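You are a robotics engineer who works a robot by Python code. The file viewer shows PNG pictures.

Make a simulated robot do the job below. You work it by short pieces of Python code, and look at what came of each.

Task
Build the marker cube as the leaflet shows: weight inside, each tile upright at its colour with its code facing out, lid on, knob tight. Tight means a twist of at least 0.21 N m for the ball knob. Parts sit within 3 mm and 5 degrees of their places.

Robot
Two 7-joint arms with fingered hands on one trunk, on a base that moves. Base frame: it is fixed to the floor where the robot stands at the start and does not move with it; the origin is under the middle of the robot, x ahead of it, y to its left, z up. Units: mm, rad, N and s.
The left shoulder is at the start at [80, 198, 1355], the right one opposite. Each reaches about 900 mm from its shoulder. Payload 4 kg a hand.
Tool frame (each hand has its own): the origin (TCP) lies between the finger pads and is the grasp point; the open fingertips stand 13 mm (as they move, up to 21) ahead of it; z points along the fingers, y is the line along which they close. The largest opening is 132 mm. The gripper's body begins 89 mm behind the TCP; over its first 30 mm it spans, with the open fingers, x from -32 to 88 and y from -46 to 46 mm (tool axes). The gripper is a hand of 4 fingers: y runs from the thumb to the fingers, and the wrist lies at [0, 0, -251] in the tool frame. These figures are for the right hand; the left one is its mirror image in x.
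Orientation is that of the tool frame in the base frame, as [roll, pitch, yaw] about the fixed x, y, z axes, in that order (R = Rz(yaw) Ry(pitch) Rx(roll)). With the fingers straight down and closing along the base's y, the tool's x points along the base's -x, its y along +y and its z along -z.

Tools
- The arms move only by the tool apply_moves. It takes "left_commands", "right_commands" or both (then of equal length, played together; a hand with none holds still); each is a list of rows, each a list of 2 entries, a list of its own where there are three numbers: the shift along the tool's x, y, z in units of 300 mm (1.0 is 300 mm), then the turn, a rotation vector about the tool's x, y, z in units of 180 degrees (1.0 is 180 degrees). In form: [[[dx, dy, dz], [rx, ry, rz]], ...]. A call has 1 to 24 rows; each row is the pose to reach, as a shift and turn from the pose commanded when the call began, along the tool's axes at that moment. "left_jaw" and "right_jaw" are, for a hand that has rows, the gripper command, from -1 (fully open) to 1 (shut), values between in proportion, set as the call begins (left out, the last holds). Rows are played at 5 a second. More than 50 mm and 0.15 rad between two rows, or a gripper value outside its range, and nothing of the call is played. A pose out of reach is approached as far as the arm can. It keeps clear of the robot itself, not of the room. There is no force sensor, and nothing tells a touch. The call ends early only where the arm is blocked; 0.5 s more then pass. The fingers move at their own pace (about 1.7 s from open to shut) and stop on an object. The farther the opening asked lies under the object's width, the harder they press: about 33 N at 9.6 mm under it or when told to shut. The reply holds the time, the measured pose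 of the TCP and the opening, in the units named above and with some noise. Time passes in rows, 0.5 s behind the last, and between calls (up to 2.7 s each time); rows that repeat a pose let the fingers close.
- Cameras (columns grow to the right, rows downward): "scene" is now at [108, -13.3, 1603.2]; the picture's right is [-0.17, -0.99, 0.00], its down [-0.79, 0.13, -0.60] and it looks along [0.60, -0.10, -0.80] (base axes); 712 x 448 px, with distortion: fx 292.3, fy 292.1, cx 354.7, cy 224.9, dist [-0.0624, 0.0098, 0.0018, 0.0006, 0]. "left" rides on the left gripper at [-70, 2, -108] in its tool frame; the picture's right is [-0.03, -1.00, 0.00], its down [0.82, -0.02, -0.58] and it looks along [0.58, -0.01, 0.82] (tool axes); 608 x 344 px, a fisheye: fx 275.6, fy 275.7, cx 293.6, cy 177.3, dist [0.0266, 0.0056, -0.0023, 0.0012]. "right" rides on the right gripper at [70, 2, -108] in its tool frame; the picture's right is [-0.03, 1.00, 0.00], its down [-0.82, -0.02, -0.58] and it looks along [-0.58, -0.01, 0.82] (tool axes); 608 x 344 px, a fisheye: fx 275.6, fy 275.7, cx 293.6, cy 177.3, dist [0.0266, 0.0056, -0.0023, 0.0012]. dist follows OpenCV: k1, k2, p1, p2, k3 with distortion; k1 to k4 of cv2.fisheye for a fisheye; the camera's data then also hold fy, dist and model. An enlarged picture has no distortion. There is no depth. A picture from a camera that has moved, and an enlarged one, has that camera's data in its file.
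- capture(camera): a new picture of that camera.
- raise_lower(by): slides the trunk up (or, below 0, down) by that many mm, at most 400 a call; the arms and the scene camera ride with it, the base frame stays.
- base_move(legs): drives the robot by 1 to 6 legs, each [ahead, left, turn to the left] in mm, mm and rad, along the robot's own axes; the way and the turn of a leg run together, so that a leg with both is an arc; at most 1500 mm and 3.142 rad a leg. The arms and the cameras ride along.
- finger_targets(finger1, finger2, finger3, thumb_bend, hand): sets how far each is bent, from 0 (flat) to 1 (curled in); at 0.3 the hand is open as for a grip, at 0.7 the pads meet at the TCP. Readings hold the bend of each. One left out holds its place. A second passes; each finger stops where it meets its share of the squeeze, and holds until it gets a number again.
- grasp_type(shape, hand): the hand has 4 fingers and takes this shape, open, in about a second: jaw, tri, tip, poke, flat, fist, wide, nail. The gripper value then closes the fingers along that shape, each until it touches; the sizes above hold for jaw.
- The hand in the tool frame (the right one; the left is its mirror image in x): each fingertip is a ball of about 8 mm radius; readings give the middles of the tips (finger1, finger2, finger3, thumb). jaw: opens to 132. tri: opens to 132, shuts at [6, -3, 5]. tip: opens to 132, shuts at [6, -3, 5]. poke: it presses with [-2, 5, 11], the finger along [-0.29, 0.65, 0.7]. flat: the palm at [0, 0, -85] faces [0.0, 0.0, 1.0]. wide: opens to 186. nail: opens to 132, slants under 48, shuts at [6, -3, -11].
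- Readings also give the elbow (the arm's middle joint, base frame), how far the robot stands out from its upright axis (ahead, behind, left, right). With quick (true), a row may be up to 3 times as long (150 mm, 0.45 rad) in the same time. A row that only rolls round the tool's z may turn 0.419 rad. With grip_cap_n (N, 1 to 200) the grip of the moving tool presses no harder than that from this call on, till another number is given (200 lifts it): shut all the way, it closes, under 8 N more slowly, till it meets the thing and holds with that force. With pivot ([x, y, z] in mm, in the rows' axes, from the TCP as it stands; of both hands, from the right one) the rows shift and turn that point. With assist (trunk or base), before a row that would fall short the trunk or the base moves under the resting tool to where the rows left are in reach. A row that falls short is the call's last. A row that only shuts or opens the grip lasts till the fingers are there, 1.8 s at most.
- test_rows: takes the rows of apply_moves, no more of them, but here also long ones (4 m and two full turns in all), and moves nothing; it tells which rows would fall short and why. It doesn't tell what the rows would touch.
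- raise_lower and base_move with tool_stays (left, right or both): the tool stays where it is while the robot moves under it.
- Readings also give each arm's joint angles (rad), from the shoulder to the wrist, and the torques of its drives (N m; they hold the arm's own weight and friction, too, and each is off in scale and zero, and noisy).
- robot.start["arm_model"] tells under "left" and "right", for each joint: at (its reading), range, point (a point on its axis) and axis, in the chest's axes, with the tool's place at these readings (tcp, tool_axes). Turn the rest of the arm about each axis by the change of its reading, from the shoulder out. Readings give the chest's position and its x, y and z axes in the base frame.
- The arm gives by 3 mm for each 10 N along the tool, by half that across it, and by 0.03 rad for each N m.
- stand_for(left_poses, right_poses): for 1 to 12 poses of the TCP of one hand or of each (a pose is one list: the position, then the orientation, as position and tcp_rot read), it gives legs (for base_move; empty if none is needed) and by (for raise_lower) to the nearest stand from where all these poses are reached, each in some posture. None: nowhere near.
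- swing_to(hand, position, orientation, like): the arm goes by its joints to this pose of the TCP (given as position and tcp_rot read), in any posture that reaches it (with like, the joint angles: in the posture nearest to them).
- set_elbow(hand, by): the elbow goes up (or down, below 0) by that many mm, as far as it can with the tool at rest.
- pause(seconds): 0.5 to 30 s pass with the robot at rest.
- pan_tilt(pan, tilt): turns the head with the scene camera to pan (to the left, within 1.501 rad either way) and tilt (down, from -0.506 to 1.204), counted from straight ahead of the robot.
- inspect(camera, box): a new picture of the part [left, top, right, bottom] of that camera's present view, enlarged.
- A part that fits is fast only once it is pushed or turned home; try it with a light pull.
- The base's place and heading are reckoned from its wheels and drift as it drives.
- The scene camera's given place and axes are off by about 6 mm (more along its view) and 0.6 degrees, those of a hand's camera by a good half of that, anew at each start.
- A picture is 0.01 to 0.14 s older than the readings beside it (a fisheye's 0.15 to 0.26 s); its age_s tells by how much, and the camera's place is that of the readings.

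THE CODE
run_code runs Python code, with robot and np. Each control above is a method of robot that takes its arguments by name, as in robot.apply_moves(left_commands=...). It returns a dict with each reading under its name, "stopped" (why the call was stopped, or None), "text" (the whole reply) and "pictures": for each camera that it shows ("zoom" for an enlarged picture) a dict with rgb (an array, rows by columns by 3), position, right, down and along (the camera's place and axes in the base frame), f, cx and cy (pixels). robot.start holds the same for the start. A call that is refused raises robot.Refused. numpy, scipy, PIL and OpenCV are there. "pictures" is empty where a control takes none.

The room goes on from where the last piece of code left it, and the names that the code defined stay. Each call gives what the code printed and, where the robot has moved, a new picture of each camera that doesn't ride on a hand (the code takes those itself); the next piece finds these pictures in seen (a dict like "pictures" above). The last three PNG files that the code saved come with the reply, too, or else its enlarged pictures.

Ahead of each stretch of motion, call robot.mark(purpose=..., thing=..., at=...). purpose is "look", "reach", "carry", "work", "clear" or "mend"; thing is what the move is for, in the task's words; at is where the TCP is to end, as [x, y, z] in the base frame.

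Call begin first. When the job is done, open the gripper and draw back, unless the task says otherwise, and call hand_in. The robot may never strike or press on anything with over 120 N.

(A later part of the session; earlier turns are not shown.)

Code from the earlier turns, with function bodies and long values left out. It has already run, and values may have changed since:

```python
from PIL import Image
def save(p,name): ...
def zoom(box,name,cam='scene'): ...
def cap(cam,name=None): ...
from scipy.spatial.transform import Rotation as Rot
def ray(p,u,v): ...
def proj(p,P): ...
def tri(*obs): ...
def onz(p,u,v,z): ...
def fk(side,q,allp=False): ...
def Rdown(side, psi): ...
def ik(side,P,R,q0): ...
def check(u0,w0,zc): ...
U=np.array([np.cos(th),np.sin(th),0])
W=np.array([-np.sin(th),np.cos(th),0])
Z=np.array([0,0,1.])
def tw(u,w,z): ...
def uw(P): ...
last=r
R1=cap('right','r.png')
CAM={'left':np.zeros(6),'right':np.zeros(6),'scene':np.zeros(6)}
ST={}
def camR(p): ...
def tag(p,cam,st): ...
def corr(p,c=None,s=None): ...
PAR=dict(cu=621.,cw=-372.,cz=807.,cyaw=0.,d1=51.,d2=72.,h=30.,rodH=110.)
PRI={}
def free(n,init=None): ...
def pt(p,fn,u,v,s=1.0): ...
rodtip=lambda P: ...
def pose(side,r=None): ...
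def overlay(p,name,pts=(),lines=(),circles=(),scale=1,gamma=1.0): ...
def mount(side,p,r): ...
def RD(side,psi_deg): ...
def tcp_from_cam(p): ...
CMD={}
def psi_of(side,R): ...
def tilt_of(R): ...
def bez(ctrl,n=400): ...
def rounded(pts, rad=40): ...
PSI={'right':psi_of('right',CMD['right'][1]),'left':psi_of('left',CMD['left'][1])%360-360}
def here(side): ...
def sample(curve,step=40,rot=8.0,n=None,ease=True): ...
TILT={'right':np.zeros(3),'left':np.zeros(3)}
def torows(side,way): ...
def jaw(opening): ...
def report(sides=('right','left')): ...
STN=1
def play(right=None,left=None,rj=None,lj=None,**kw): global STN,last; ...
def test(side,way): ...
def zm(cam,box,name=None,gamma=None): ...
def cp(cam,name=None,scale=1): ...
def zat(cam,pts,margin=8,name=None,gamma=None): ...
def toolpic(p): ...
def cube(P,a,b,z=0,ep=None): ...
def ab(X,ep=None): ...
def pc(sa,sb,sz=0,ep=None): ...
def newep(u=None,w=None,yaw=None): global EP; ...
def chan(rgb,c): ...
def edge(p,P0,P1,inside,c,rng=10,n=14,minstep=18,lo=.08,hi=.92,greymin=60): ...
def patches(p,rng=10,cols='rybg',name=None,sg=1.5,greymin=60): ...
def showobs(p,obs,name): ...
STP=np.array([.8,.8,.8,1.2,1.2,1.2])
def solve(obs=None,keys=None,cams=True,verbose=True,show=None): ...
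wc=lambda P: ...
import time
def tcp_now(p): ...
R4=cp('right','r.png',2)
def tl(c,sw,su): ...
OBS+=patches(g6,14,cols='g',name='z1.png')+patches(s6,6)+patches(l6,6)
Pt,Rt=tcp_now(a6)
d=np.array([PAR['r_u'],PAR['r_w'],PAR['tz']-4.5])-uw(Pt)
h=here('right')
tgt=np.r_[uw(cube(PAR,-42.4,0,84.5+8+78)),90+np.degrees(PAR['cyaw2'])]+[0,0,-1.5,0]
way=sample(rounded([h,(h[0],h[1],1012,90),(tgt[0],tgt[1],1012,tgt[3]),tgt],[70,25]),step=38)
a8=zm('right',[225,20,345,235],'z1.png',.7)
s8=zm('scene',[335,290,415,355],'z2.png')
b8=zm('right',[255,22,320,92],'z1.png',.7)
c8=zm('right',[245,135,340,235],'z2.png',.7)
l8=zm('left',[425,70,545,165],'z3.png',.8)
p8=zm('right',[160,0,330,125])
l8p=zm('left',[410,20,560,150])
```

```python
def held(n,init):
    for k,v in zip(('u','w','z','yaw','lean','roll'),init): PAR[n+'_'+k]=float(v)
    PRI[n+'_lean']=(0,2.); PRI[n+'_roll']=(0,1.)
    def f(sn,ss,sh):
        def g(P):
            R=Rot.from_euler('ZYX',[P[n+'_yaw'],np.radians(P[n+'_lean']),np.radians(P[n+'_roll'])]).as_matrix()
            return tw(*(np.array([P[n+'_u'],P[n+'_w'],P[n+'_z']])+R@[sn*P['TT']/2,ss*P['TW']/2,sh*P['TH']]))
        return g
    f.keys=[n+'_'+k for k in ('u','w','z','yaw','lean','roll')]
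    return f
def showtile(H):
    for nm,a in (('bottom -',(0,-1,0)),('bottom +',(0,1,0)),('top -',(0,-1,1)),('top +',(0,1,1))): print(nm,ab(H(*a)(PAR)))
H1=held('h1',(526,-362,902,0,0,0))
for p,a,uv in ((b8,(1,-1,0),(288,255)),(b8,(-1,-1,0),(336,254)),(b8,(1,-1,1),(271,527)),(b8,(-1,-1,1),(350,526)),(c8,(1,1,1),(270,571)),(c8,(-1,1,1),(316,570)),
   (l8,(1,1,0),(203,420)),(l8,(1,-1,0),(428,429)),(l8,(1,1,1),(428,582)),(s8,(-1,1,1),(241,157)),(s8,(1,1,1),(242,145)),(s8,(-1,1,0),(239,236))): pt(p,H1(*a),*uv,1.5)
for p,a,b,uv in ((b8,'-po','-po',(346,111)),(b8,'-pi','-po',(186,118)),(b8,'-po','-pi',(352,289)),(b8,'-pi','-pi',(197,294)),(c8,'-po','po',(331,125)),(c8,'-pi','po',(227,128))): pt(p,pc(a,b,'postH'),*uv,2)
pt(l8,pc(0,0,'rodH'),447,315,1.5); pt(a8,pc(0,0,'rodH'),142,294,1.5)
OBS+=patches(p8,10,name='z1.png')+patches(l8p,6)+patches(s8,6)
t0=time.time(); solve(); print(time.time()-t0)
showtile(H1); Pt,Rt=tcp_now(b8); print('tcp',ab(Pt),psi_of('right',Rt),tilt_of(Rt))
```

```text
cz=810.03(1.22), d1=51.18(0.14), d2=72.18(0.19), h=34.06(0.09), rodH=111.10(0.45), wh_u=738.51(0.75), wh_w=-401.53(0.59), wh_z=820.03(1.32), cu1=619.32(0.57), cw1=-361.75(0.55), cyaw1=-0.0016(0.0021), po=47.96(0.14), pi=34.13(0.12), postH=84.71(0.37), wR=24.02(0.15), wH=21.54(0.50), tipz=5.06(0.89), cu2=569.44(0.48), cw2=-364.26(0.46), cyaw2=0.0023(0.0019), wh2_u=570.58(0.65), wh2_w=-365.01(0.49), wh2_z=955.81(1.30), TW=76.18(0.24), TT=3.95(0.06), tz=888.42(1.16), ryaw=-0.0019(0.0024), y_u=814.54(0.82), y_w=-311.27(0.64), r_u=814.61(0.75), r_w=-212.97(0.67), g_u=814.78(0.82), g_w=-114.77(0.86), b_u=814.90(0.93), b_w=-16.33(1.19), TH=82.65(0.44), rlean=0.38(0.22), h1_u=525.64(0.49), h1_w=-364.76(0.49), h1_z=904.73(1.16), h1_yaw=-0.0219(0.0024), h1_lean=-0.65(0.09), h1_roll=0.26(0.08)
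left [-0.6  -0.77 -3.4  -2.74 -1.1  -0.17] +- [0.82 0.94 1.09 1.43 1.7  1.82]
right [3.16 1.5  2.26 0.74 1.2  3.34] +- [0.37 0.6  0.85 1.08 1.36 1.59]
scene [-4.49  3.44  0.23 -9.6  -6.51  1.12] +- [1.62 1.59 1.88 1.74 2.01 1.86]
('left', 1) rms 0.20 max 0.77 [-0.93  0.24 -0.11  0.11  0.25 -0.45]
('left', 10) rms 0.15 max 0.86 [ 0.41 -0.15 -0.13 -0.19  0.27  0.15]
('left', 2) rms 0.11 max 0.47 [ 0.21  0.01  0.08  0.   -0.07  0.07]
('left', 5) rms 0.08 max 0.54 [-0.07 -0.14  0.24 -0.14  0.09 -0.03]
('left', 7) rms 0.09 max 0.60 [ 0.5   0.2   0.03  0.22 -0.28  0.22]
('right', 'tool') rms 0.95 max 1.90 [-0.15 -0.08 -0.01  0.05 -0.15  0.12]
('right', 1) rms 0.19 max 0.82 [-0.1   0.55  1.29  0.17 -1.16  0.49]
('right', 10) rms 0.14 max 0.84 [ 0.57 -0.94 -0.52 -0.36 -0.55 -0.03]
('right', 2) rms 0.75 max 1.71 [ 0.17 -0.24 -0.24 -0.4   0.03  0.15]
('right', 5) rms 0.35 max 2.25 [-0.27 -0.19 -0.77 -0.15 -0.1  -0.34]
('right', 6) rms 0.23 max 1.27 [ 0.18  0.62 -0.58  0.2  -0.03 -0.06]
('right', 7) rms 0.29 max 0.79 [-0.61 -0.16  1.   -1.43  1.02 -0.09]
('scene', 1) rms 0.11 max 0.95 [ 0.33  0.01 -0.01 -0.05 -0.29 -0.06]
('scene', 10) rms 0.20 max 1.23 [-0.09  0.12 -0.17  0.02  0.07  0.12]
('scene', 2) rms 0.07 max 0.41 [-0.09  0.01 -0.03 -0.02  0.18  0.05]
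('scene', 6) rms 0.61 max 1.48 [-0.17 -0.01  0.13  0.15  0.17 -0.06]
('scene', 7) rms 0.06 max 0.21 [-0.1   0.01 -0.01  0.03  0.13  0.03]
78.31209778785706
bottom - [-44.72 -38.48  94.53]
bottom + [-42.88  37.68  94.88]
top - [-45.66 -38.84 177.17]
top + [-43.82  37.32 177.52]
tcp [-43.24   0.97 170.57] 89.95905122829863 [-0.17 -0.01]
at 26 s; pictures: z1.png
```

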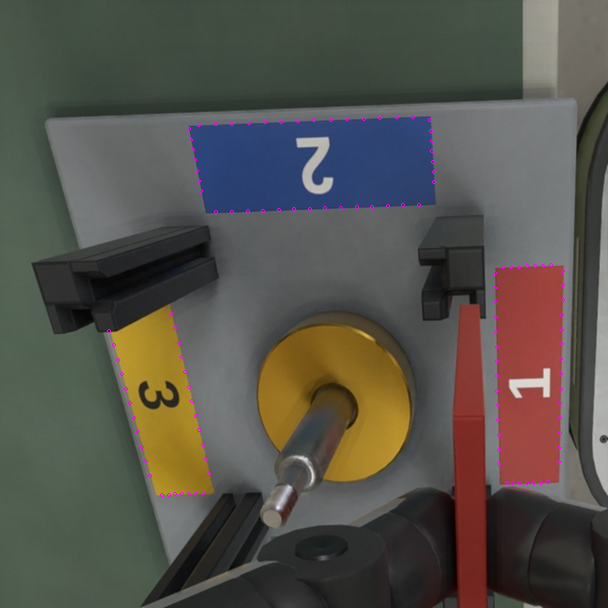

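```python
GLOBAL_OBS=list(OBS)
RTW=np.array([U,W,Z]).T
def heldR(n): return RTW@Rot.from_euler('ZYX',[PAR[n+'_yaw'],np.radians(PAR[n+'_lean']),np.radians(PAR[n+'_roll'])]).as_matrix()
def align(side,n,Pt,goal,goalyaw,level=1.0):
    # tool pose command that brings the held thing's origin to goal, square and upright
    Rh=heldR(n); Ph=tw(PAR[n+'_u'],PAR[n+'_w'],PAR[n+'_z'])
    Rg=RTW@Rot.from_euler('ZYX',[goalyaw,np.radians(PAR[n+'_lean'])*(1-level),np.radians(PAR[n+'_roll'])*(1-level)]).as_matrix()
    dR=Rg@Rh.T; Pn=goal+dR@(Pt-Ph)
    P0,R0_=CMD[side]; Pc=P0+(Pn-Pt); Rc=dR@R0_
    ps=psi_of(side,Rc); ps=PSI[side]+(ps-PSI[side]+180)%360-180
    TILT[side]=Rot.from_matrix(RD(side,ps).T@Rc).as_rotvec()
    return np.r_[uw(Pc),ps]
SL=42.05
tgt=align('right','h1',Pt,cube(PAR,-SL,0,PAR['postH']-0.5),PAR['cyaw2']); print(here('right'),tgt,np.degrees(TILT['right']))
robot.mark(purpose='carry',thing='red tile',at=list(cube(PAR,-SL,0,77)))
play(right=[tgt+[0,0,5,0],tgt])
b9=zm('right',[255,22,320,92],'z1.png',.7); c9=zm('right',[245,135,340,235],'z2.png',.7); l9=zm('left',[425,70,545,165],'z3.png',.6)
```

```text
[ 527.42 -364.66  978.61   90.19] [ 529.99 -363.89  968.1    91.57] [-0.65  0.25  0.  ]
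t 26.3 rows 2 stopped: None
right at [ 529.87 -363.05  969.3 ] psi 91.4 tilt [-0.66 -0.3 ] cmd [ 529.99 -363.89  968.1    91.57] open 0.3 q [-0.431, -0.906, 1.433, 1.482, 1.965, 2.728, -0.764] tq [0.61, 3.48, 10.3, 7.46, -0.12, -0.07, 0.05]
at 26 s; pictures: scene, z1.png, z2.png, z3.png
```

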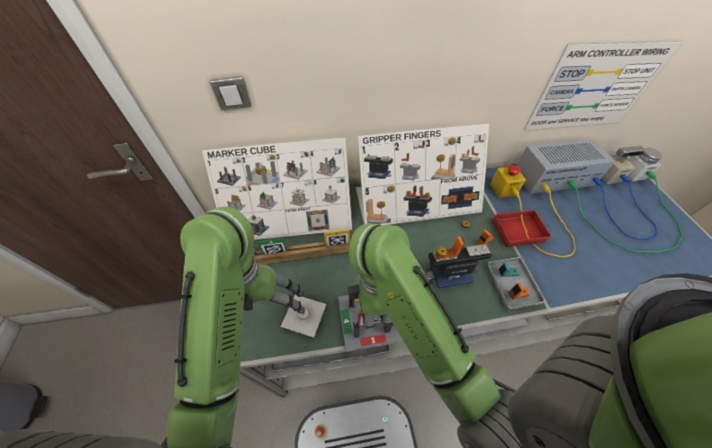

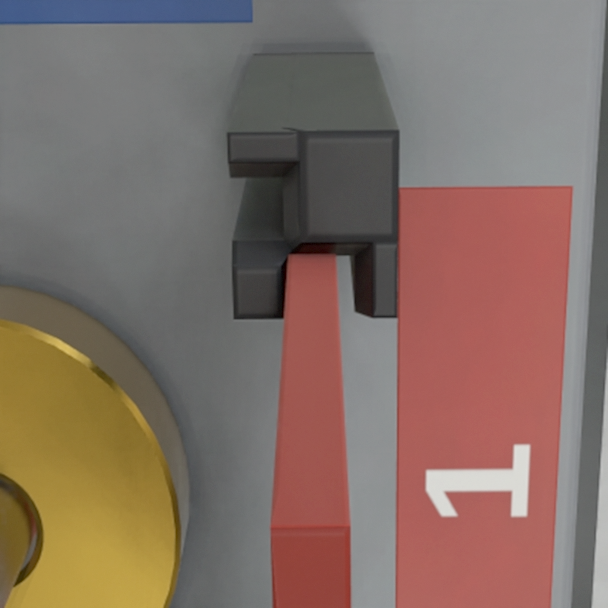

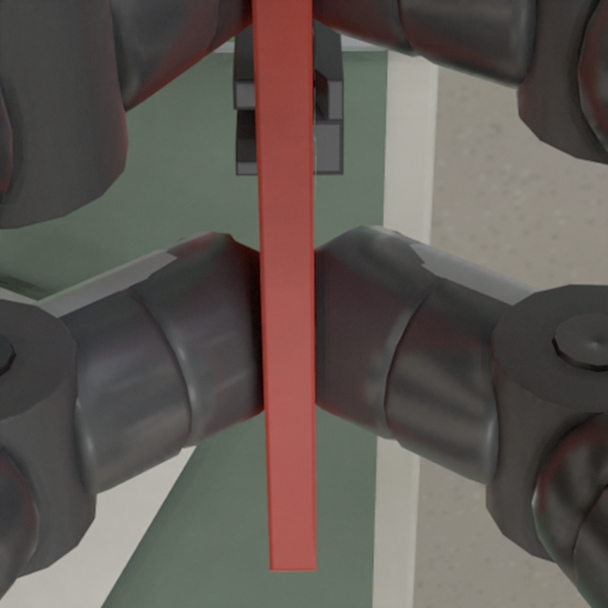

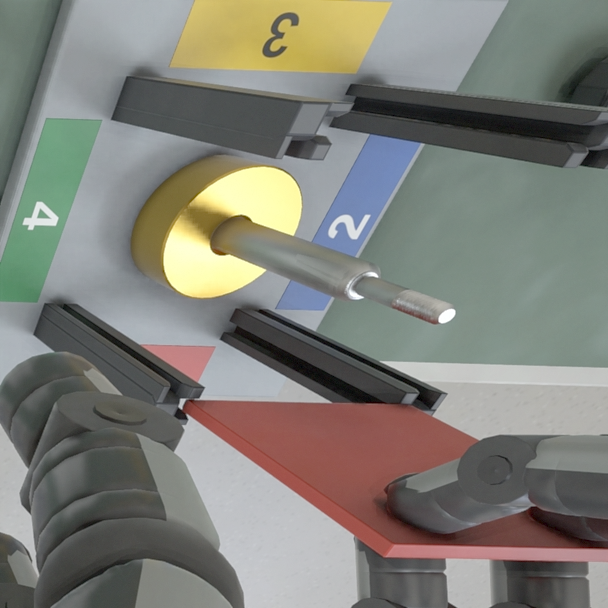

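```python
def ptm(p,fn,uv,s=1.5): return ('pt',p,fn,np.array(uv,float),s)
H2=held('h2',(528,-364.5,894,0,0,0))
loc=[ptm(p,H2(*a),uv) for p,a,uv in ((b9,(1,-1,0),(288,255)),(b9,(-1,-1,0),(336,254)),(b9,(1,-1,1),(271,527)),(b9,(-1,-1,1),(350,526)),(c9,(1,1,1),(270,571)),(c9,(-1,1,1),(316,570)),(l9,(1,1,0),(186,403)),(l9,(1,1,1),(390,545)))]
loc+=[ptm(p,pc(a,b,'postH'),uv,2) for p,a,b,uv in ((b9,'-po','-po',(398,130)),(b9,'-pi','-po',(228,132)),(b9,'-po','-pi',(398,317)),(b9,'-pi','-pi',(235,319)),(c9,'-po','po',(344,174)),(c9,'-pi','po',(237,175)))]
p9=zm('right',[160,0,330,125])
loc+=patches(p9,10)+patches(l9,8)+[ptm(l9,pc(0,0,'rodH'),(447,316))]
t0=time.time(); solve(loc,H2.keys,cams=False); print(time.time()-t0); showtile(H2)
```

```text
h2_u=528.42(0.12), h2_w=-365.04(0.11), h2_z=893.33(0.22), h2_yaw=0.0062(0.0016), h2_lean=0.04(0.08), h2_roll=-0.25(0.07)
('left', 11) rms 0.30 max 2.59 [ 0.66  0.05 -0.22 -0.06  0.46  0.08]
('right', 11) rms 0.20 max 0.91 [ 0.31 -0.93  0.12 -0.56  0.82  0.27]
0.733853816986084
bottom - [-40.87 -38.78  83.47]
bottom + [-41.17  37.4   83.13]
top - [-40.82 -38.41 166.12]
top + [-41.11  37.77 165.78]
at 26 s; pictures: 095_zoom.png
```

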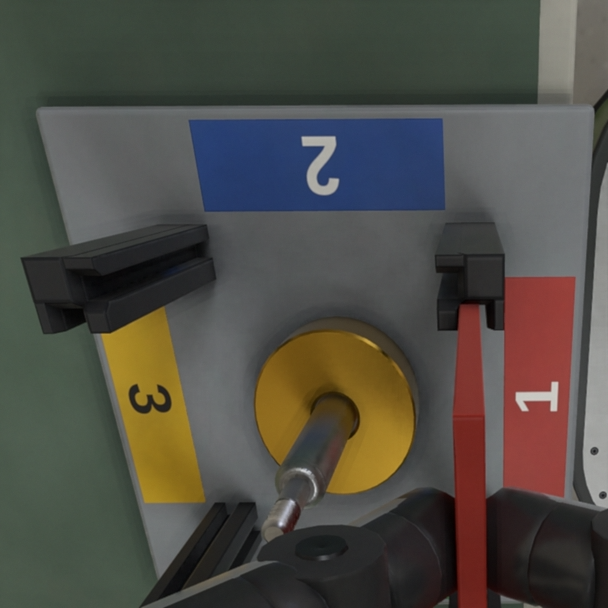

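```python
h0=here('right')+[-1.0,0.6,0,0]
way=[h0+[0,0,-d,0] for d in (2.5,8,18,31,46,61,73,80.5,83.5)]
robot.mark(purpose='carry',thing='red tile',at=list(tw(*way[-1][:3])))
play(right=way)
print(last['right_fingertips'])
R10=cp('right','r.png',2); l10=zm('left',[425,70,545,165],'z3.png',.6); b10=zm('right',[245,45,330,115],'z1.png',.7)
```

```text
t 28.3 rows 9 stopped: None
right at [ 529.17 -361.58  888.4 ] psi 91.4 tilt [-0.66 -0.3 ] cmd [ 528.99 -363.29  884.6    91.57] open 0.6 q [-0.431, -0.712, 1.011, 1.595, 2.192, 2.452, -0.536] tq [-0.18, 2.93, 7.76, 7.38, 0.03, -0.08, 0.15]
[[17.6, 8.2, 3.5], [-17.7, 7.7, 3.5], [-17.6, -4.9, 4.3], [18.5, -4.5, 5.4]]
at 28 s; pictures: scene, r.png, z3.png, z1.png
```

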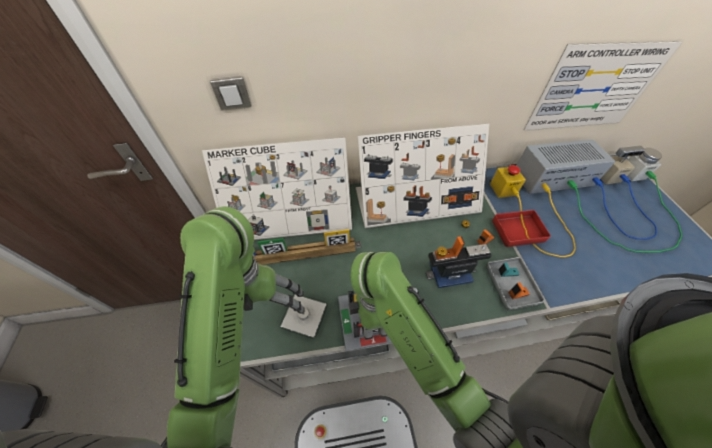

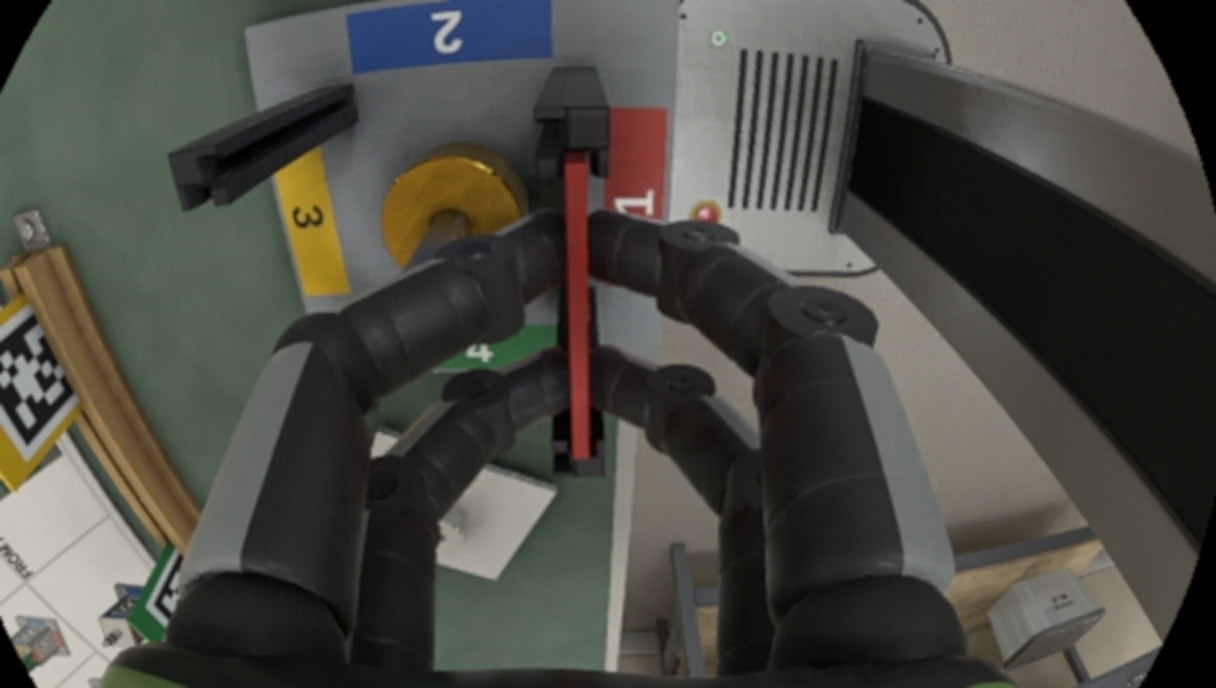

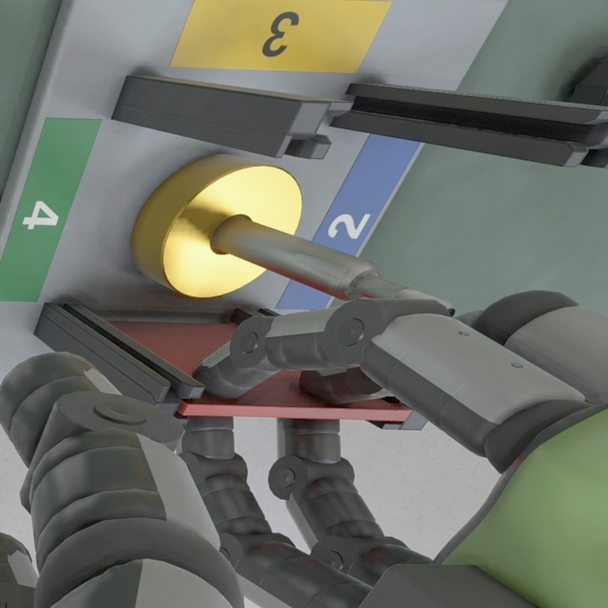

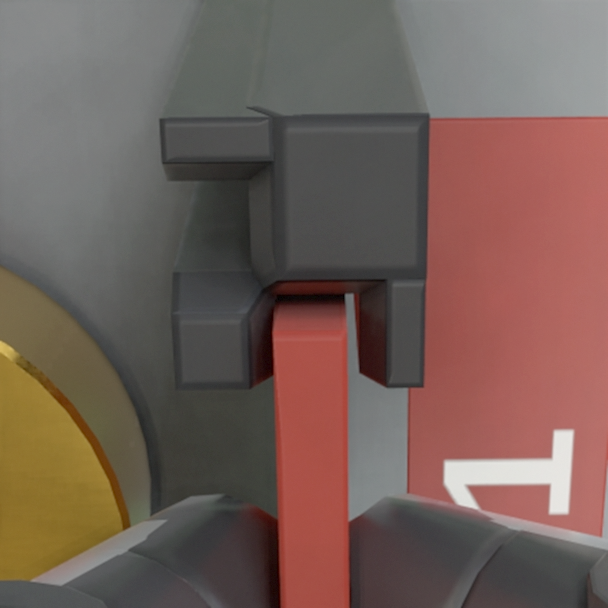

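```python
print('tile top',ab(tri((corr(b10),275,336),(corr(l10),410,409))[0]))
h=here('right'); TILT['right']=np.zeros(3)
wr=[h,h+[0,0,1.5,0]]+list(sample(rounded([h+[0,0,1.5,0],(h[0],h[1],965,91),(585,-600,985,90)],[35]),step=32,n=13))
hl=here('left'); print(hl)
wl=sample(rounded([hl,(PAR['b_u'],PAR['b_w'],965,-93),(PAR['b_u'],PAR['b_w'],914,-90)],[45]),step=36,rot=8,n=15)
print(np.array(wr)); print(wl); test('right',wr); test('left',wl)
```

```text
tile top [-41.15 -39.61  86.2 ]
[ 561.35 -135.41 1014.87 -179.71]
[[ 528.99 -363.29  884.6    91.57]
 [ 528.99 -363.29  886.1    91.57]
 [ 528.99 -363.29  900.72   91.47]
 [ 528.99 -363.29  927.3    91.27]
 [ 530.28 -368.74  952.89   91.07]
 [ 535.3  -389.94  966.8    90.89]
 [ 541.39 -415.67  969.43   90.78]
 [ 547.49 -441.45  971.6    90.67]
 [ 553.59 -467.23  973.78   90.56]
 [ 559.69 -493.01  975.96   90.45]
 [ 565.79 -518.79  978.14   90.34]
 [ 571.89 -544.57  980.32   90.23]
 [ 577.99 -570.35  982.49   90.13]
 [ 582.87 -590.98  984.24   90.04]
 [ 585.   -600.    985.     90.  ]]
[[ 572.36 -130.23 1012.7  -175.94]
 [ 592.38 -120.83 1008.76 -169.09]
 [ 612.4  -111.43 1004.83 -162.25]
 [ 632.41 -102.03 1000.89 -155.4 ]
 [ 652.43  -92.63  996.95 -148.56]
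 [ 672.45  -83.23  993.02 -141.71]
 [ 692.47  -73.83  989.08 -134.87]
 [ 712.48  -64.43  985.14 -128.02]
 [ 732.5   -55.03  981.21 -121.18]
 [ 752.52  -45.63  977.27 -114.33]
 [ 772.54  -36.23  973.33 -107.49]
 [ 792.08  -27.04  966.77 -100.64]
 [ 809.29  -18.96  948.47  -93.88]
 [ 814.78  -16.39  924.78  -90.67]
 [ 814.9   -16.33  914.    -90.  ]]
right hand would fall short: row 11, 12, 13, 14, 15 (row 11: the arm would meet the robot's body; short by 14.0 mm and 0.0 rad; another posture of the arm reaches the last pose; with assist the robot looks for a place from which the rows are in reach)
right fingertips at the last pose, as now bent (base frame): [[732.0, -421.0, 982.0], [723.0, -386.0, 982.0], [735.0, -382.0, 982.0], [745.0, -418.0, 982.0]]
every row is in reach
left fingertips at the last pose, as now bent (base frame): [[707.0, 220.0, 909.0], [717.0, 186.0, 909.0], [859.0, 229.0, 909.0], [848.0, 264.0, 909.0]]
at 28 s; pictures: scene
```

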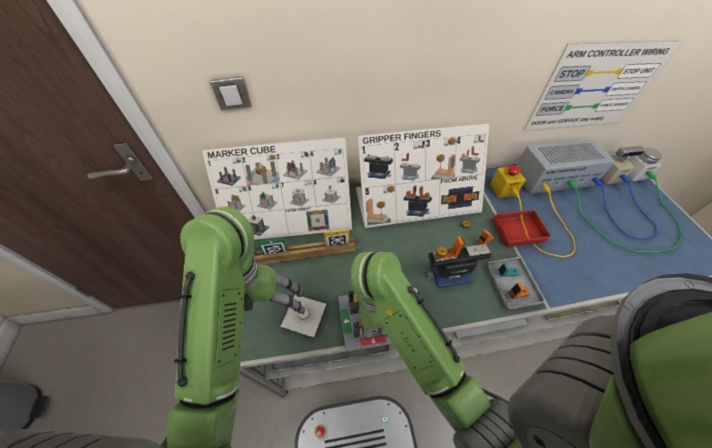

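```python
print('orange top',uw(tri((corr(tag(cap('scene'),'scene',STN)),460,238),(corr(R4),20,280))[0]))
wr=[h,h+[0,0,1.5,0]]+list(sample(rounded([h+[0,0,1.5,0],(h[0],h[1],970,91),(640,-590,1000,90)],[35]),step=32,n=13))
test('right',wr)
```

```text
orange top [ 672.52 -618.84  981.67]
right hand would fall short: row 12 (row 12: the arm would meet the robot's body; short by 24.0 mm and 0.0 rad; another posture of the arm reaches the last pose; with assist the robot looks for a place from which the rows are in reach)
right fingertips at the last pose, as now bent (base frame): [[782.0, -395.0, 997.0], [772.0, -360.0, 997.0], [785.0, -356.0, 997.0], [795.0, -392.0, 997.0]]
at 28 s; pictures: scene
```

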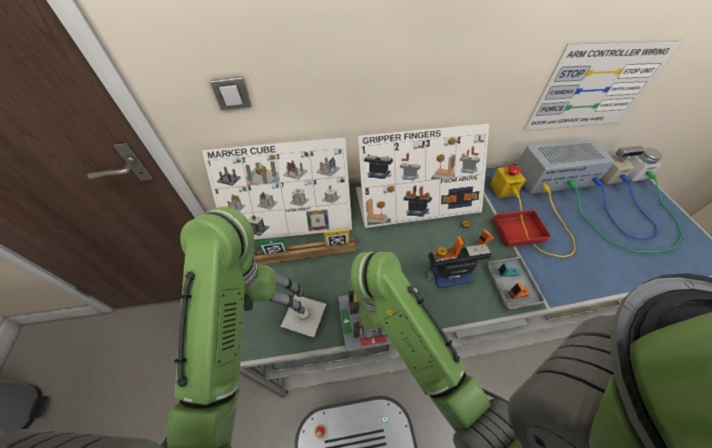

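```python
sg=zm('scene',[420,215,520,295],'z1.png')
Image.fromarray(R4['rgb'][120:344,0:150]).resize((600,896),Image.BICUBIC).save('z2.png')
Image.fromarray(R1['rgb'][110:270,100:240]).resize((700,800),Image.BICUBIC).save('z3.png')
```

```text
at 28 s; pictures: z1.png, z2.png, z3.png
```

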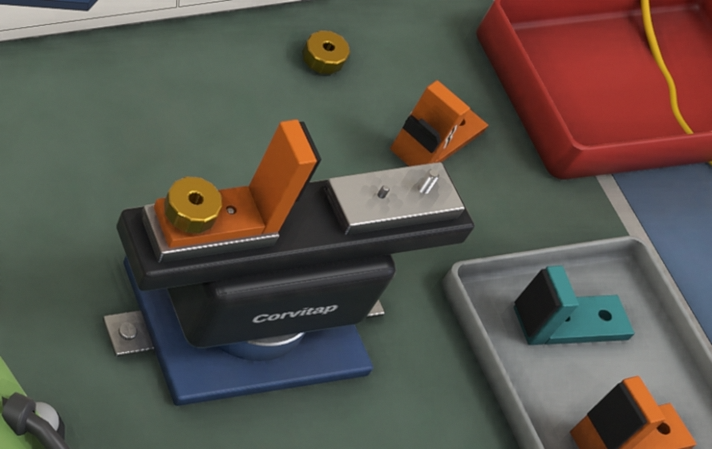

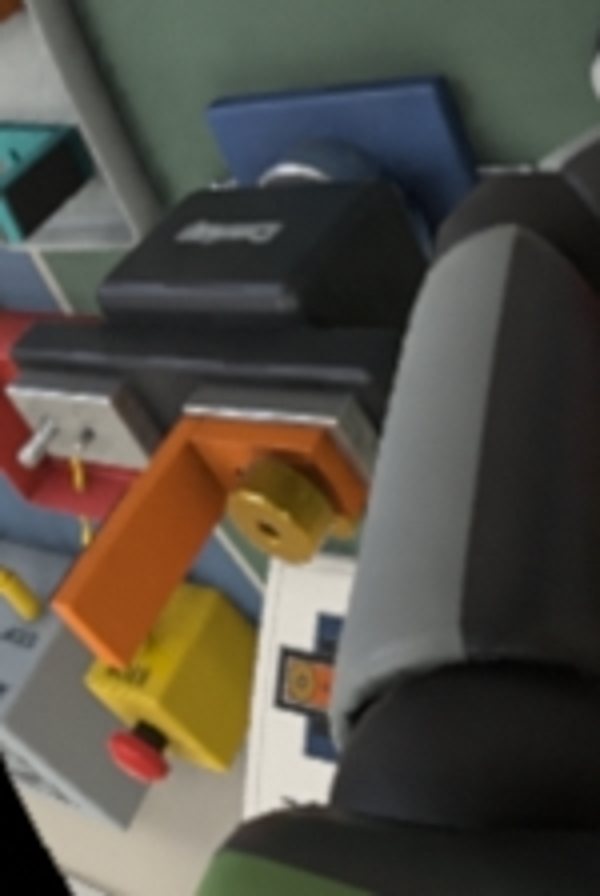

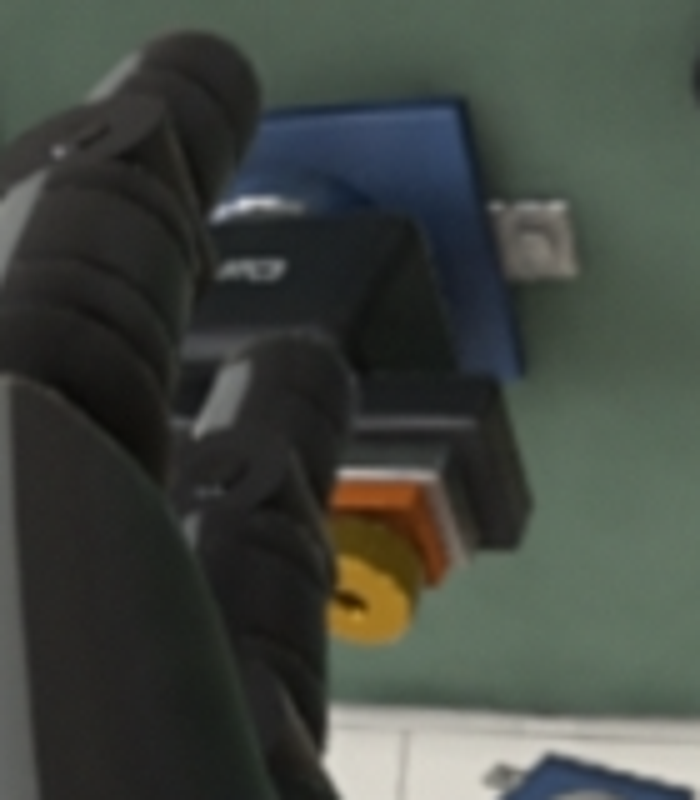

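```python
qs,q4,q1=corr(sg),corr(R4),corr(R1)
for nm,o in (('finger top far',((qs,280,122),(q4,122/4-.4,120+668/4-.4))),('finger top near',((qs,294,150),(q4,70/4-.4,120+612/4-.4))),('nut',((qs,196,198),(q4,267/4-.4,120+528/4-.4),(q1,100+350/5-.4,110+600/5-.4))),('rail corner',((qs,136,262),(q1,100+478/5-.4,110+424/5-.4))),('plate',((qs,177,397),(q1,100+462/5-.4,110+105/5-.4)))):
    X,e=tri(*o); print(nm,uw(X),e)
for mid,end in (((h[0],h[1],975,91),(660,-585,1030,90)),((h[0]+25,h[1],990,91),(660,-585,1030,90)),((h[0],h[1],975,91),(700,-570,1030,90)),((h[0],h[1],975,91),(560,-545,1000,90))):
    wr=[h,h+[0,0,1.5,0]]+list(sample(rounded([h+[0,0,1.5,0],mid,end],[40]),step=32,n=13)); print(mid,end); test('right',wr)
```

```text
finger top far [ 680.41 -613.44  980.11] [0.61, 0.61]
finger top near [ 662.45 -614.73  979.96] [2.71, 2.71]
nut [ 669.72 -578.71  939.35] [0.43, 0.59, 0.17]
rail corner [ 667.42 -561.94  886.09] [2.68, 2.68]
plate [ 637.81 -596.37  777.39] [0.33, 0.33]
(np.float64(528.9925886064233), np.float64(-363.2898187824147), 975, 91) (660, -585, 1030, 90)
every row is in reach
right fingertips at the last pose, as now bent (base frame): [[800.0, -384.0, 1027.0], [790.0, -350.0, 1027.0], [802.0, -346.0, 1027.0], [812.0, -381.0, 1027.0]]
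(np.float64(553.9925886064233), np.float64(-363.2898187824147), 990, 91) (660, -585, 1030, 90)
every row is in reach
right fingertips at the last pose, as now bent (base frame): [[800.0, -384.0, 1027.0], [790.0, -350.0, 1027.0], [802.0, -346.0, 1027.0], [812.0, -381.0, 1027.0]]
(np.float64(528.9925886064233), np.float64(-363.2898187824147), 975, 91) (700, -570, 1030, 90)
every row is in reach
right fingertips at the last pose, as now bent (base frame): [[833.0, -358.0, 1027.0], [824.0, -323.0, 1027.0], [836.0, -320.0, 1027.0], [846.0, -355.0, 1027.0]]
(np.float64(528.9925886064233), np.float64(-363.2898187824147), 975, 91) (560, -545, 1000, 90)
right hand would fall short: row 13, 14, 15 (row 13: the arm would meet the robot's body; short by 17.0 mm and 0.0 rad; the last pose is in reach with the trunk moved by 50.0 mm; with assist the robot looks for a place from which the rows are in reach)
right fingertips at the last pose, as now bent (base frame): [[692.0, -375.0, 997.0], [683.0, -341.0, 997.0], [695.0, -337.0, 997.0], [705.0, -372.0, 997.0]]
at 28 s; pictures: scene
```

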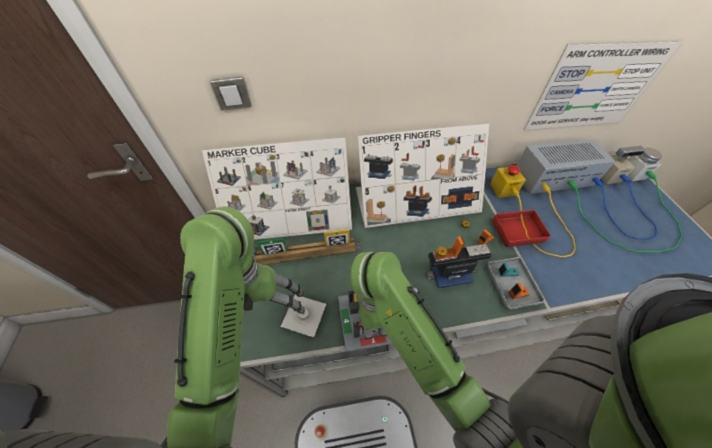

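```python
wr=[h,h+[0,0,1.5,0]]+list(sample(rounded([h+[0,0,1.5,0],(h[0],h[1],975,91),(660,-585,1030,90)],[40]),step=32,n=13))
robot.mark(purpose='reach',thing='blue tile',at=list(tw(PAR['b_u'],PAR['b_w'],884)))
play(right=wr,left=wl,rj=jaw(15),lj=jaw(34))
L11=cp('left','l.png',2); R11=cp('right','r.png',2)
s11=zm('scene',[330,275,415,355],'z1.png')
```

```text
t 32.4 rows 15 stopped: None
right at [ 658.75 -584.85 1030.2 ] psi 89.9 tilt [0.09 0.11] cmd [ 660. -585. 1030.   90.] open 15.9 q [0.29, -0.415, 1.651, 0.806, 1.916, 2.789, -1.51] tq [0.23, 8.61, 12.22, 7.72, -0.15, 0.01, 0.12]
left at [814.24 -15.82 914.7 ] psi -89.7 tilt [-0.09 -0.23] cmd [814.9  -16.33 914.   -90.  ] open 33.3 q [0.12, 0.48, 0.41, 0.935, 2.302, 2.306, -0.965] tq [0.42, 15.67, 12.04, 6.47, -0.12, 0.03, -0.09]
at 32 s; pictures: scene, l.png, r.png, z1.png
```

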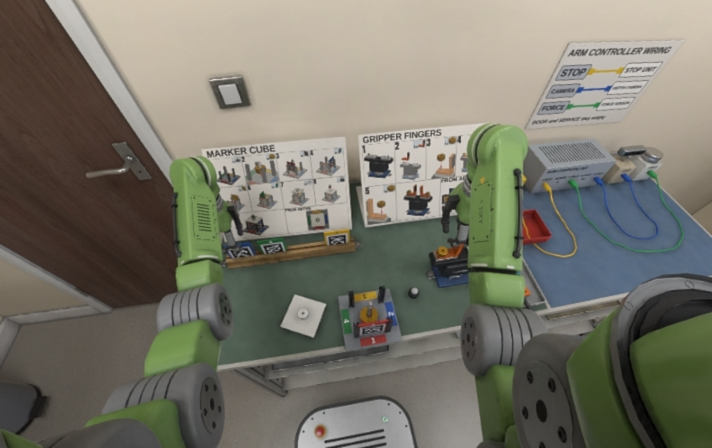

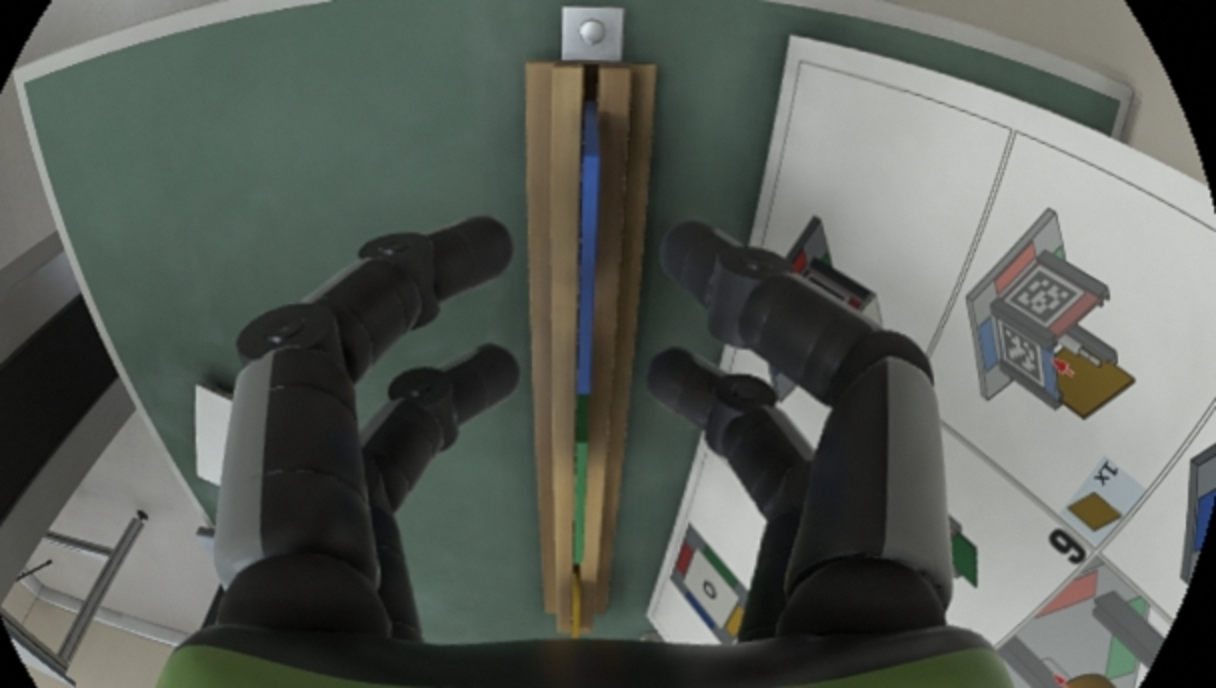

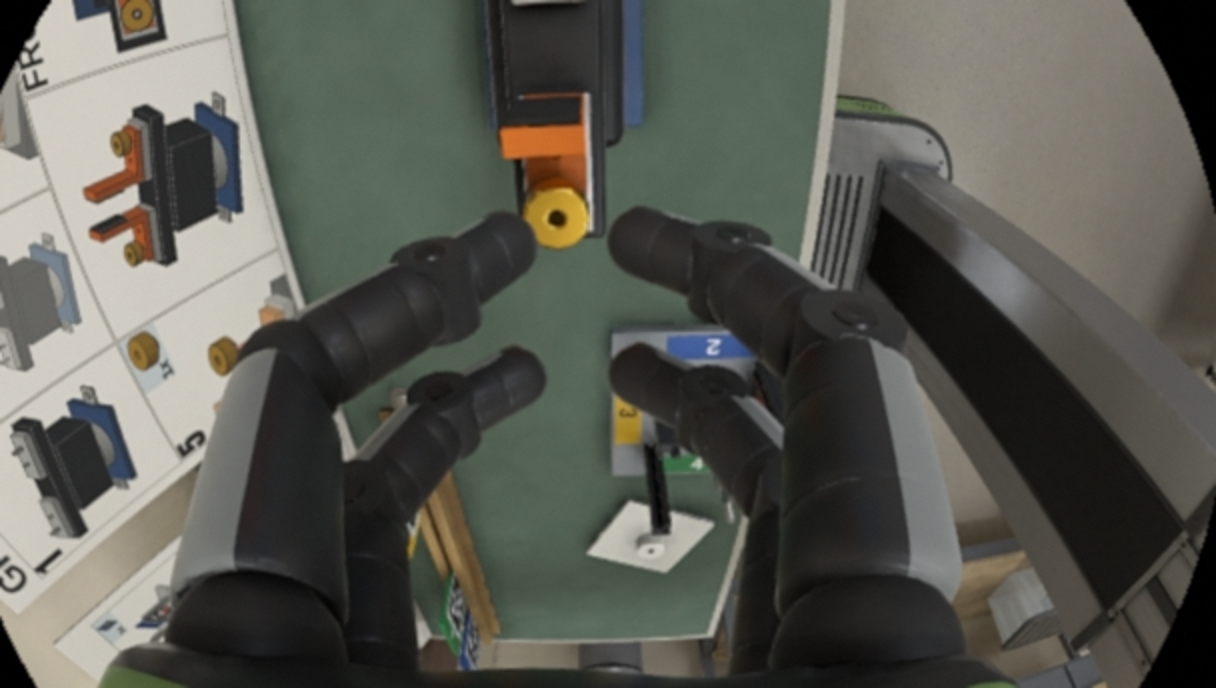

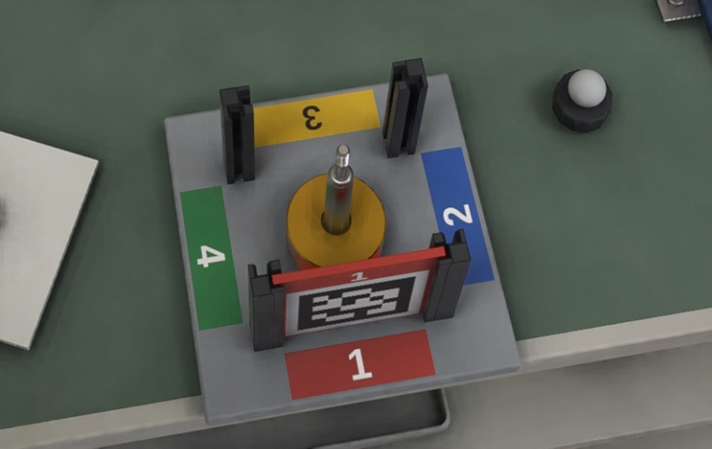

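```python
print(last['left_fingertips'])
a11=zm('left',[215,45,375,210],'z1.png',.6); b11=zm('left',[260,40,330,110],'z2.png',.8); c11=zm('left',[235,180,345,295],'z3.png',.8)
```

```text
[[-18.4, 25.0, 5.4], [18.1, 24.9, 5.7], [18.7, -25.2, 4.9], [-17.5, -25.3, 5.5]]
at 32 s; pictures: z1.png, z2.png, z3.png
```

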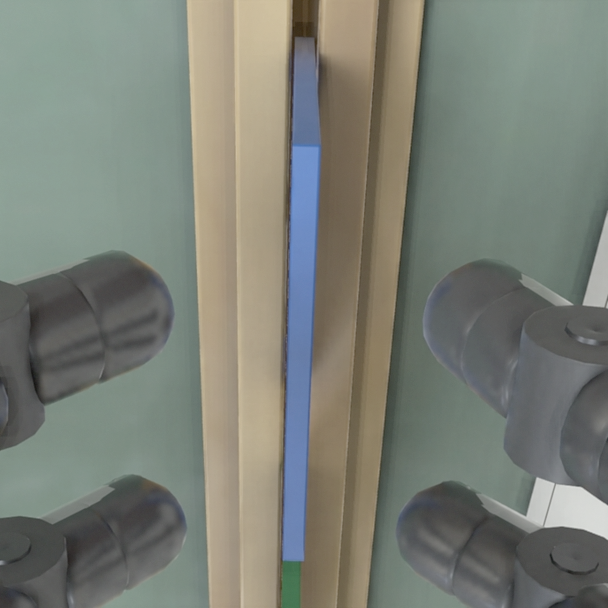

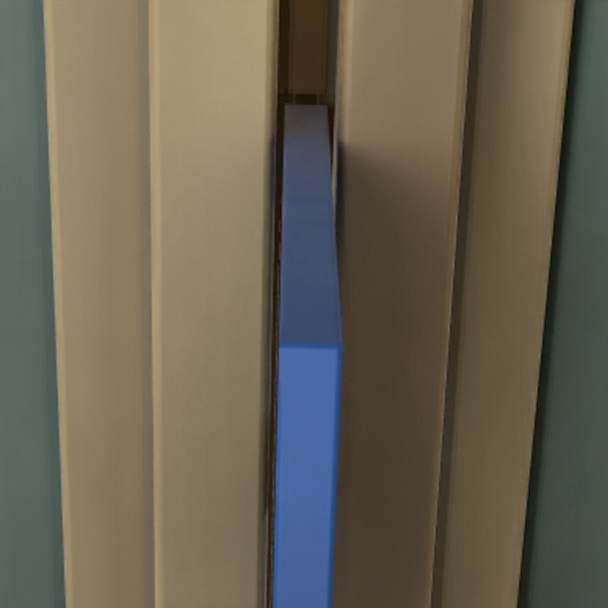

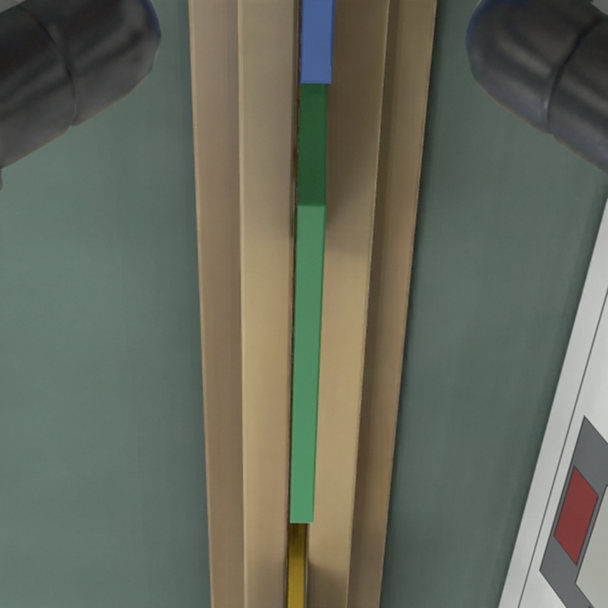

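```python
class Rec(dict):
    def __init__(s,d): dict.__init__(s,d); s.used=set()
    def __getitem__(s,k): s.used.add(k); return dict.__getitem__(s,k)
def geom(o,P):
    kind,p,fn,m,sg=o
    return fn(P) if kind!='ln' else (fn[0](P),fn[1](P))
def resid(o,g,q):
    kind,p,fn,m,sg=o
    if kind=='pt': return (proj(q,g)[0]-m)/sg
    if kind=='ln':
        a,b=proj(q,g); t=(b-a)/np.linalg.norm(b-a); return ((m-a)@np.array([-t[1],t[0]]))/sg
    Cc,rad=g; d=np.c_[(m[:,0]-q['cx'])/q['f'],(m[:,1]-q['cy'])/q['f'],np.ones(len(m))]@np.array([q['right'],q['down'],q['along']])
    k=(Cc[2]-q['position'][2])/d[:,2]; X=q['position']+d*k[:,None]
    return (np.linalg.norm((X-Cc)[:,:2],axis=1)-rad)*q['f']/k/sg
def gn(obs=None,keys=None,cams=True,iters=4,show=None,stshow=None):
    obs=OBS if obs is None else obs
    deps=[]
    for o in obs: R_=Rec(PAR); geom(o,R_); deps.append(R_.used)
    keys=[k for k in PAR if any(k in d for d in deps)] if keys is None else keys
    sts=sorted({(o[1]['cam'],o[1]['st']) for o in obs},key=str); cs=sorted({s[0] for s in sts}) if cams else []
    ix={k:i for i,k in enumerate(keys)}; n=len(keys)
    for c in cs+sts: ix[c]=n; n+=6
    for s in sts: ST.setdefault(s,np.zeros(6))
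    for it in range(iters):
        H=np.zeros((n,n)); b=np.zeros(n); qc={}; RS={}
        for o,dp in zip(obs,deps):
            p=o[1]; s=(p['cam'],p['st'])
            if id(p) not in qc:
                E=np.eye(6)*.01
                qc[id(p)]=(corr(p),[corr(p,None,ST[s]+e) for e in E],[corr(p,CAM[s[0]]+e) for e in E] if cams else [])
            q,qs_,qcs=qc[id(p)]; g=geom(o,PAR); r0=resid(o,g,q); cols=[];J=[]
            for k in dp:
                if k in ix:
                    e=1e-5 if 'yaw' in k else 1e-3; P=dict(PAR); P[k]+=e; J.append((resid(o,geom(o,P),q)-r0)/e); cols.append(ix[k])
            for i,q2 in enumerate(qs_): J.append((resid(o,g,q2)-r0)/.01); cols.append(ix[s]+i)
            for i,q2 in enumerate(qcs): J.append((resid(o,g,q2)-r0)/.01); cols.append(ix[s[0]]+i)
            J=np.array(J).T; w_=1/np.sqrt(1+(r0/2.5)**2) if it>0 else np.ones(len(r0))
            H[np.ix_(cols,cols)]+=J.T@(J*w_[:,None]); b[cols]+=J.T@(w_*r0); RS.setdefault(s,[]).append(r0)
        def prior(i,v,sd): H[i,i]+=1/sd**2; b[i]+=v/sd**2
        for k in keys:
            prior(ix[k],0,100)
            if k in PRI: prior(ix[k],PAR[k]-PRI[k][0],PRI[k][1])
        for c in cs:
            for i in range(6): prior(ix[c]+i,CAM[c][i],([4,4,6,7,7,7.] if c=='scene' else [2,2,3,4,4,4.])[i])
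        for s in sts:
            for i in range(6): prior(ix[s]+i,ST[s][i],([.3,.3,.3,.8,.8,.8] if s[1]=='tool' else STP)[i])
        C=np.linalg.inv(H); dx=-C@b
        for k in keys: PAR[k]+=dx[ix[k]]
        for c in cs: CAM[c]=CAM[c]+dx[ix[c]:ix[c]+6]
        for s in sts: ST[s]=ST[s]+dx[ix[s]:ix[s]+6]
    sd=np.sqrt(np.diag(C))
    print(', '.join(f"{k}={PAR[k]:.{4 if 'yaw' in k else 2}f}({sd[ix[k]]:.{4 if 'yaw' in k else 2}f})" for k in keys if show is None or k in show))
    for c in cs: print(c,CAM[c],'+-',sd[ix[c]:ix[c]+6])
    for s in sts:
        rr=np.concatenate(RS[s])
        if stshow is None or s[1] in stshow or np.abs(rr).max()>3: print(s,'rms %.2f max %.2f'%(np.sqrt(np.mean(rr**2)),np.abs(rr).max()),ST[s])
OBS+=loc
ta=toolpic(a11)
for x,y,u,v in ((-18,25,112,313),(-18,-25,485,321),(18,25,133,529),(18,-25,451,535)): pt(ta,(lambda P,x=x,y=y:np.array([x,y,P['tipz']])),u,v,2.5)
for p,c,sw,l in ((b11,'b',1,((343,345),(279,345))),(c11,'b',-1,((331,83),(300,83))),(c11,'g',1,((326,205),(298,205))),(c11,'g',-1,((313,522),(290,522)))):
    pt(p,tl(c,sw,1),*l[0],2); pt(p,tl(c,sw,-1),*l[1],2)
PAR['blean']=0.
for su,uv in ((1,(327,104)),(-1,(284,104))): pt(b11,(lambda P,su=su:tl('b',1,su)(P)-Z*P['TH']+U*P['blean']),*uv,2)
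r11p=zm('right',[295,155,390,245])
OBS+=patches(s11,6)+patches(r11p,8,name='z1.png')
t0=time.time(); gn(stshow=['tool',STN]); print(time.time()-t0)
Pt,Rt=tcp_now(a11); print(uw(Pt),psi_of('left',Rt),tilt_of(Rt))
```

```text
cz=811.52(1.01), d1=50.94(0.07), d2=71.85(0.10), h=33.91(0.05), rodH=110.60(0.32), wh_u=737.61(0.62), wh_w=-401.49(0.50), wh_z=821.32(1.17), cu1=618.80(0.48), cw1=-361.87(0.48), cyaw1=-0.0020(0.0017), po=47.79(0.08), pi=33.99(0.08), postH=84.35(0.27), wR=23.94(0.13), wH=21.45(0.47), tipz=5.11(0.87), cu2=568.82(0.35), cw2=-364.36(0.33), cyaw2=0.0019(0.0013), wh2_u=570.00(0.56), wh2_w=-365.17(0.37), wh2_z=956.60(1.19), TW=75.82(0.14), TT=3.94(0.05), tz=889.85(1.01), ryaw=-0.0022(0.0018), y_u=813.20(0.58), y_w=-311.78(0.47), r_u=813.39(0.45), r_w=-213.90(0.41), g_u=813.61(0.47), g_w=-116.23(0.46), b_u=813.75(0.51), b_w=-18.41(0.55), TH=82.11(0.34), rlean=0.31(0.20), h1_u=525.22(0.37), h1_w=-364.88(0.35), h1_z=905.97(1.02), h1_yaw=-0.0223(0.0019), h1_lean=-0.64(0.08), h1_roll=0.27(0.08), h2_u=527.99(0.37), h2_w=-365.16(0.35), h2_z=894.65(1.04), h2_yaw=0.0057(0.0020), h2_lean=0.05(0.09), h2_roll=-0.25(0.09), blean=-0.03(0.21)
left [ 0.51 -0.19 -2.84 -3.53 -1.19  0.19] +- [0.34 0.59 0.84 0.99 1.23 1.25]
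right [3.27 1.51 1.77 0.64 1.28 4.01] +- [0.32 0.58 0.8  0.85 0.99 1.13]
scene [-4.1   4.08  2.3  -9.59 -6.49  1.56] +- [1.43 1.44 1.25 1.62 1.74 1.43]
('left', 'tool') rms 0.57 max 1.20 [ 0.36 -0.02 -0.1   0.03  0.31 -0.  ]
('left', 13) rms 0.33 max 0.78 [-0.37  0.78 -1.03 -0.16 -0.02 -0.25]
('right', 'tool') rms 1.02 max 1.79 [-0.21 -0.18  0.09  0.14 -0.14  0.14]
('right', 13) rms 0.12 max 0.43 [ 0.28  0.38 -0.02  0.21 -0.21 -0.33]
('scene', 13) rms 0.06 max 0.19 [-0.13  0.03 -0.05  0.06  0.19  0.12]
1.9929561614990234
[813.27 -16.39 914.62] -89.95882486684633 [-0.09 -0.22]
at 32 s; pictures: z1.png
```

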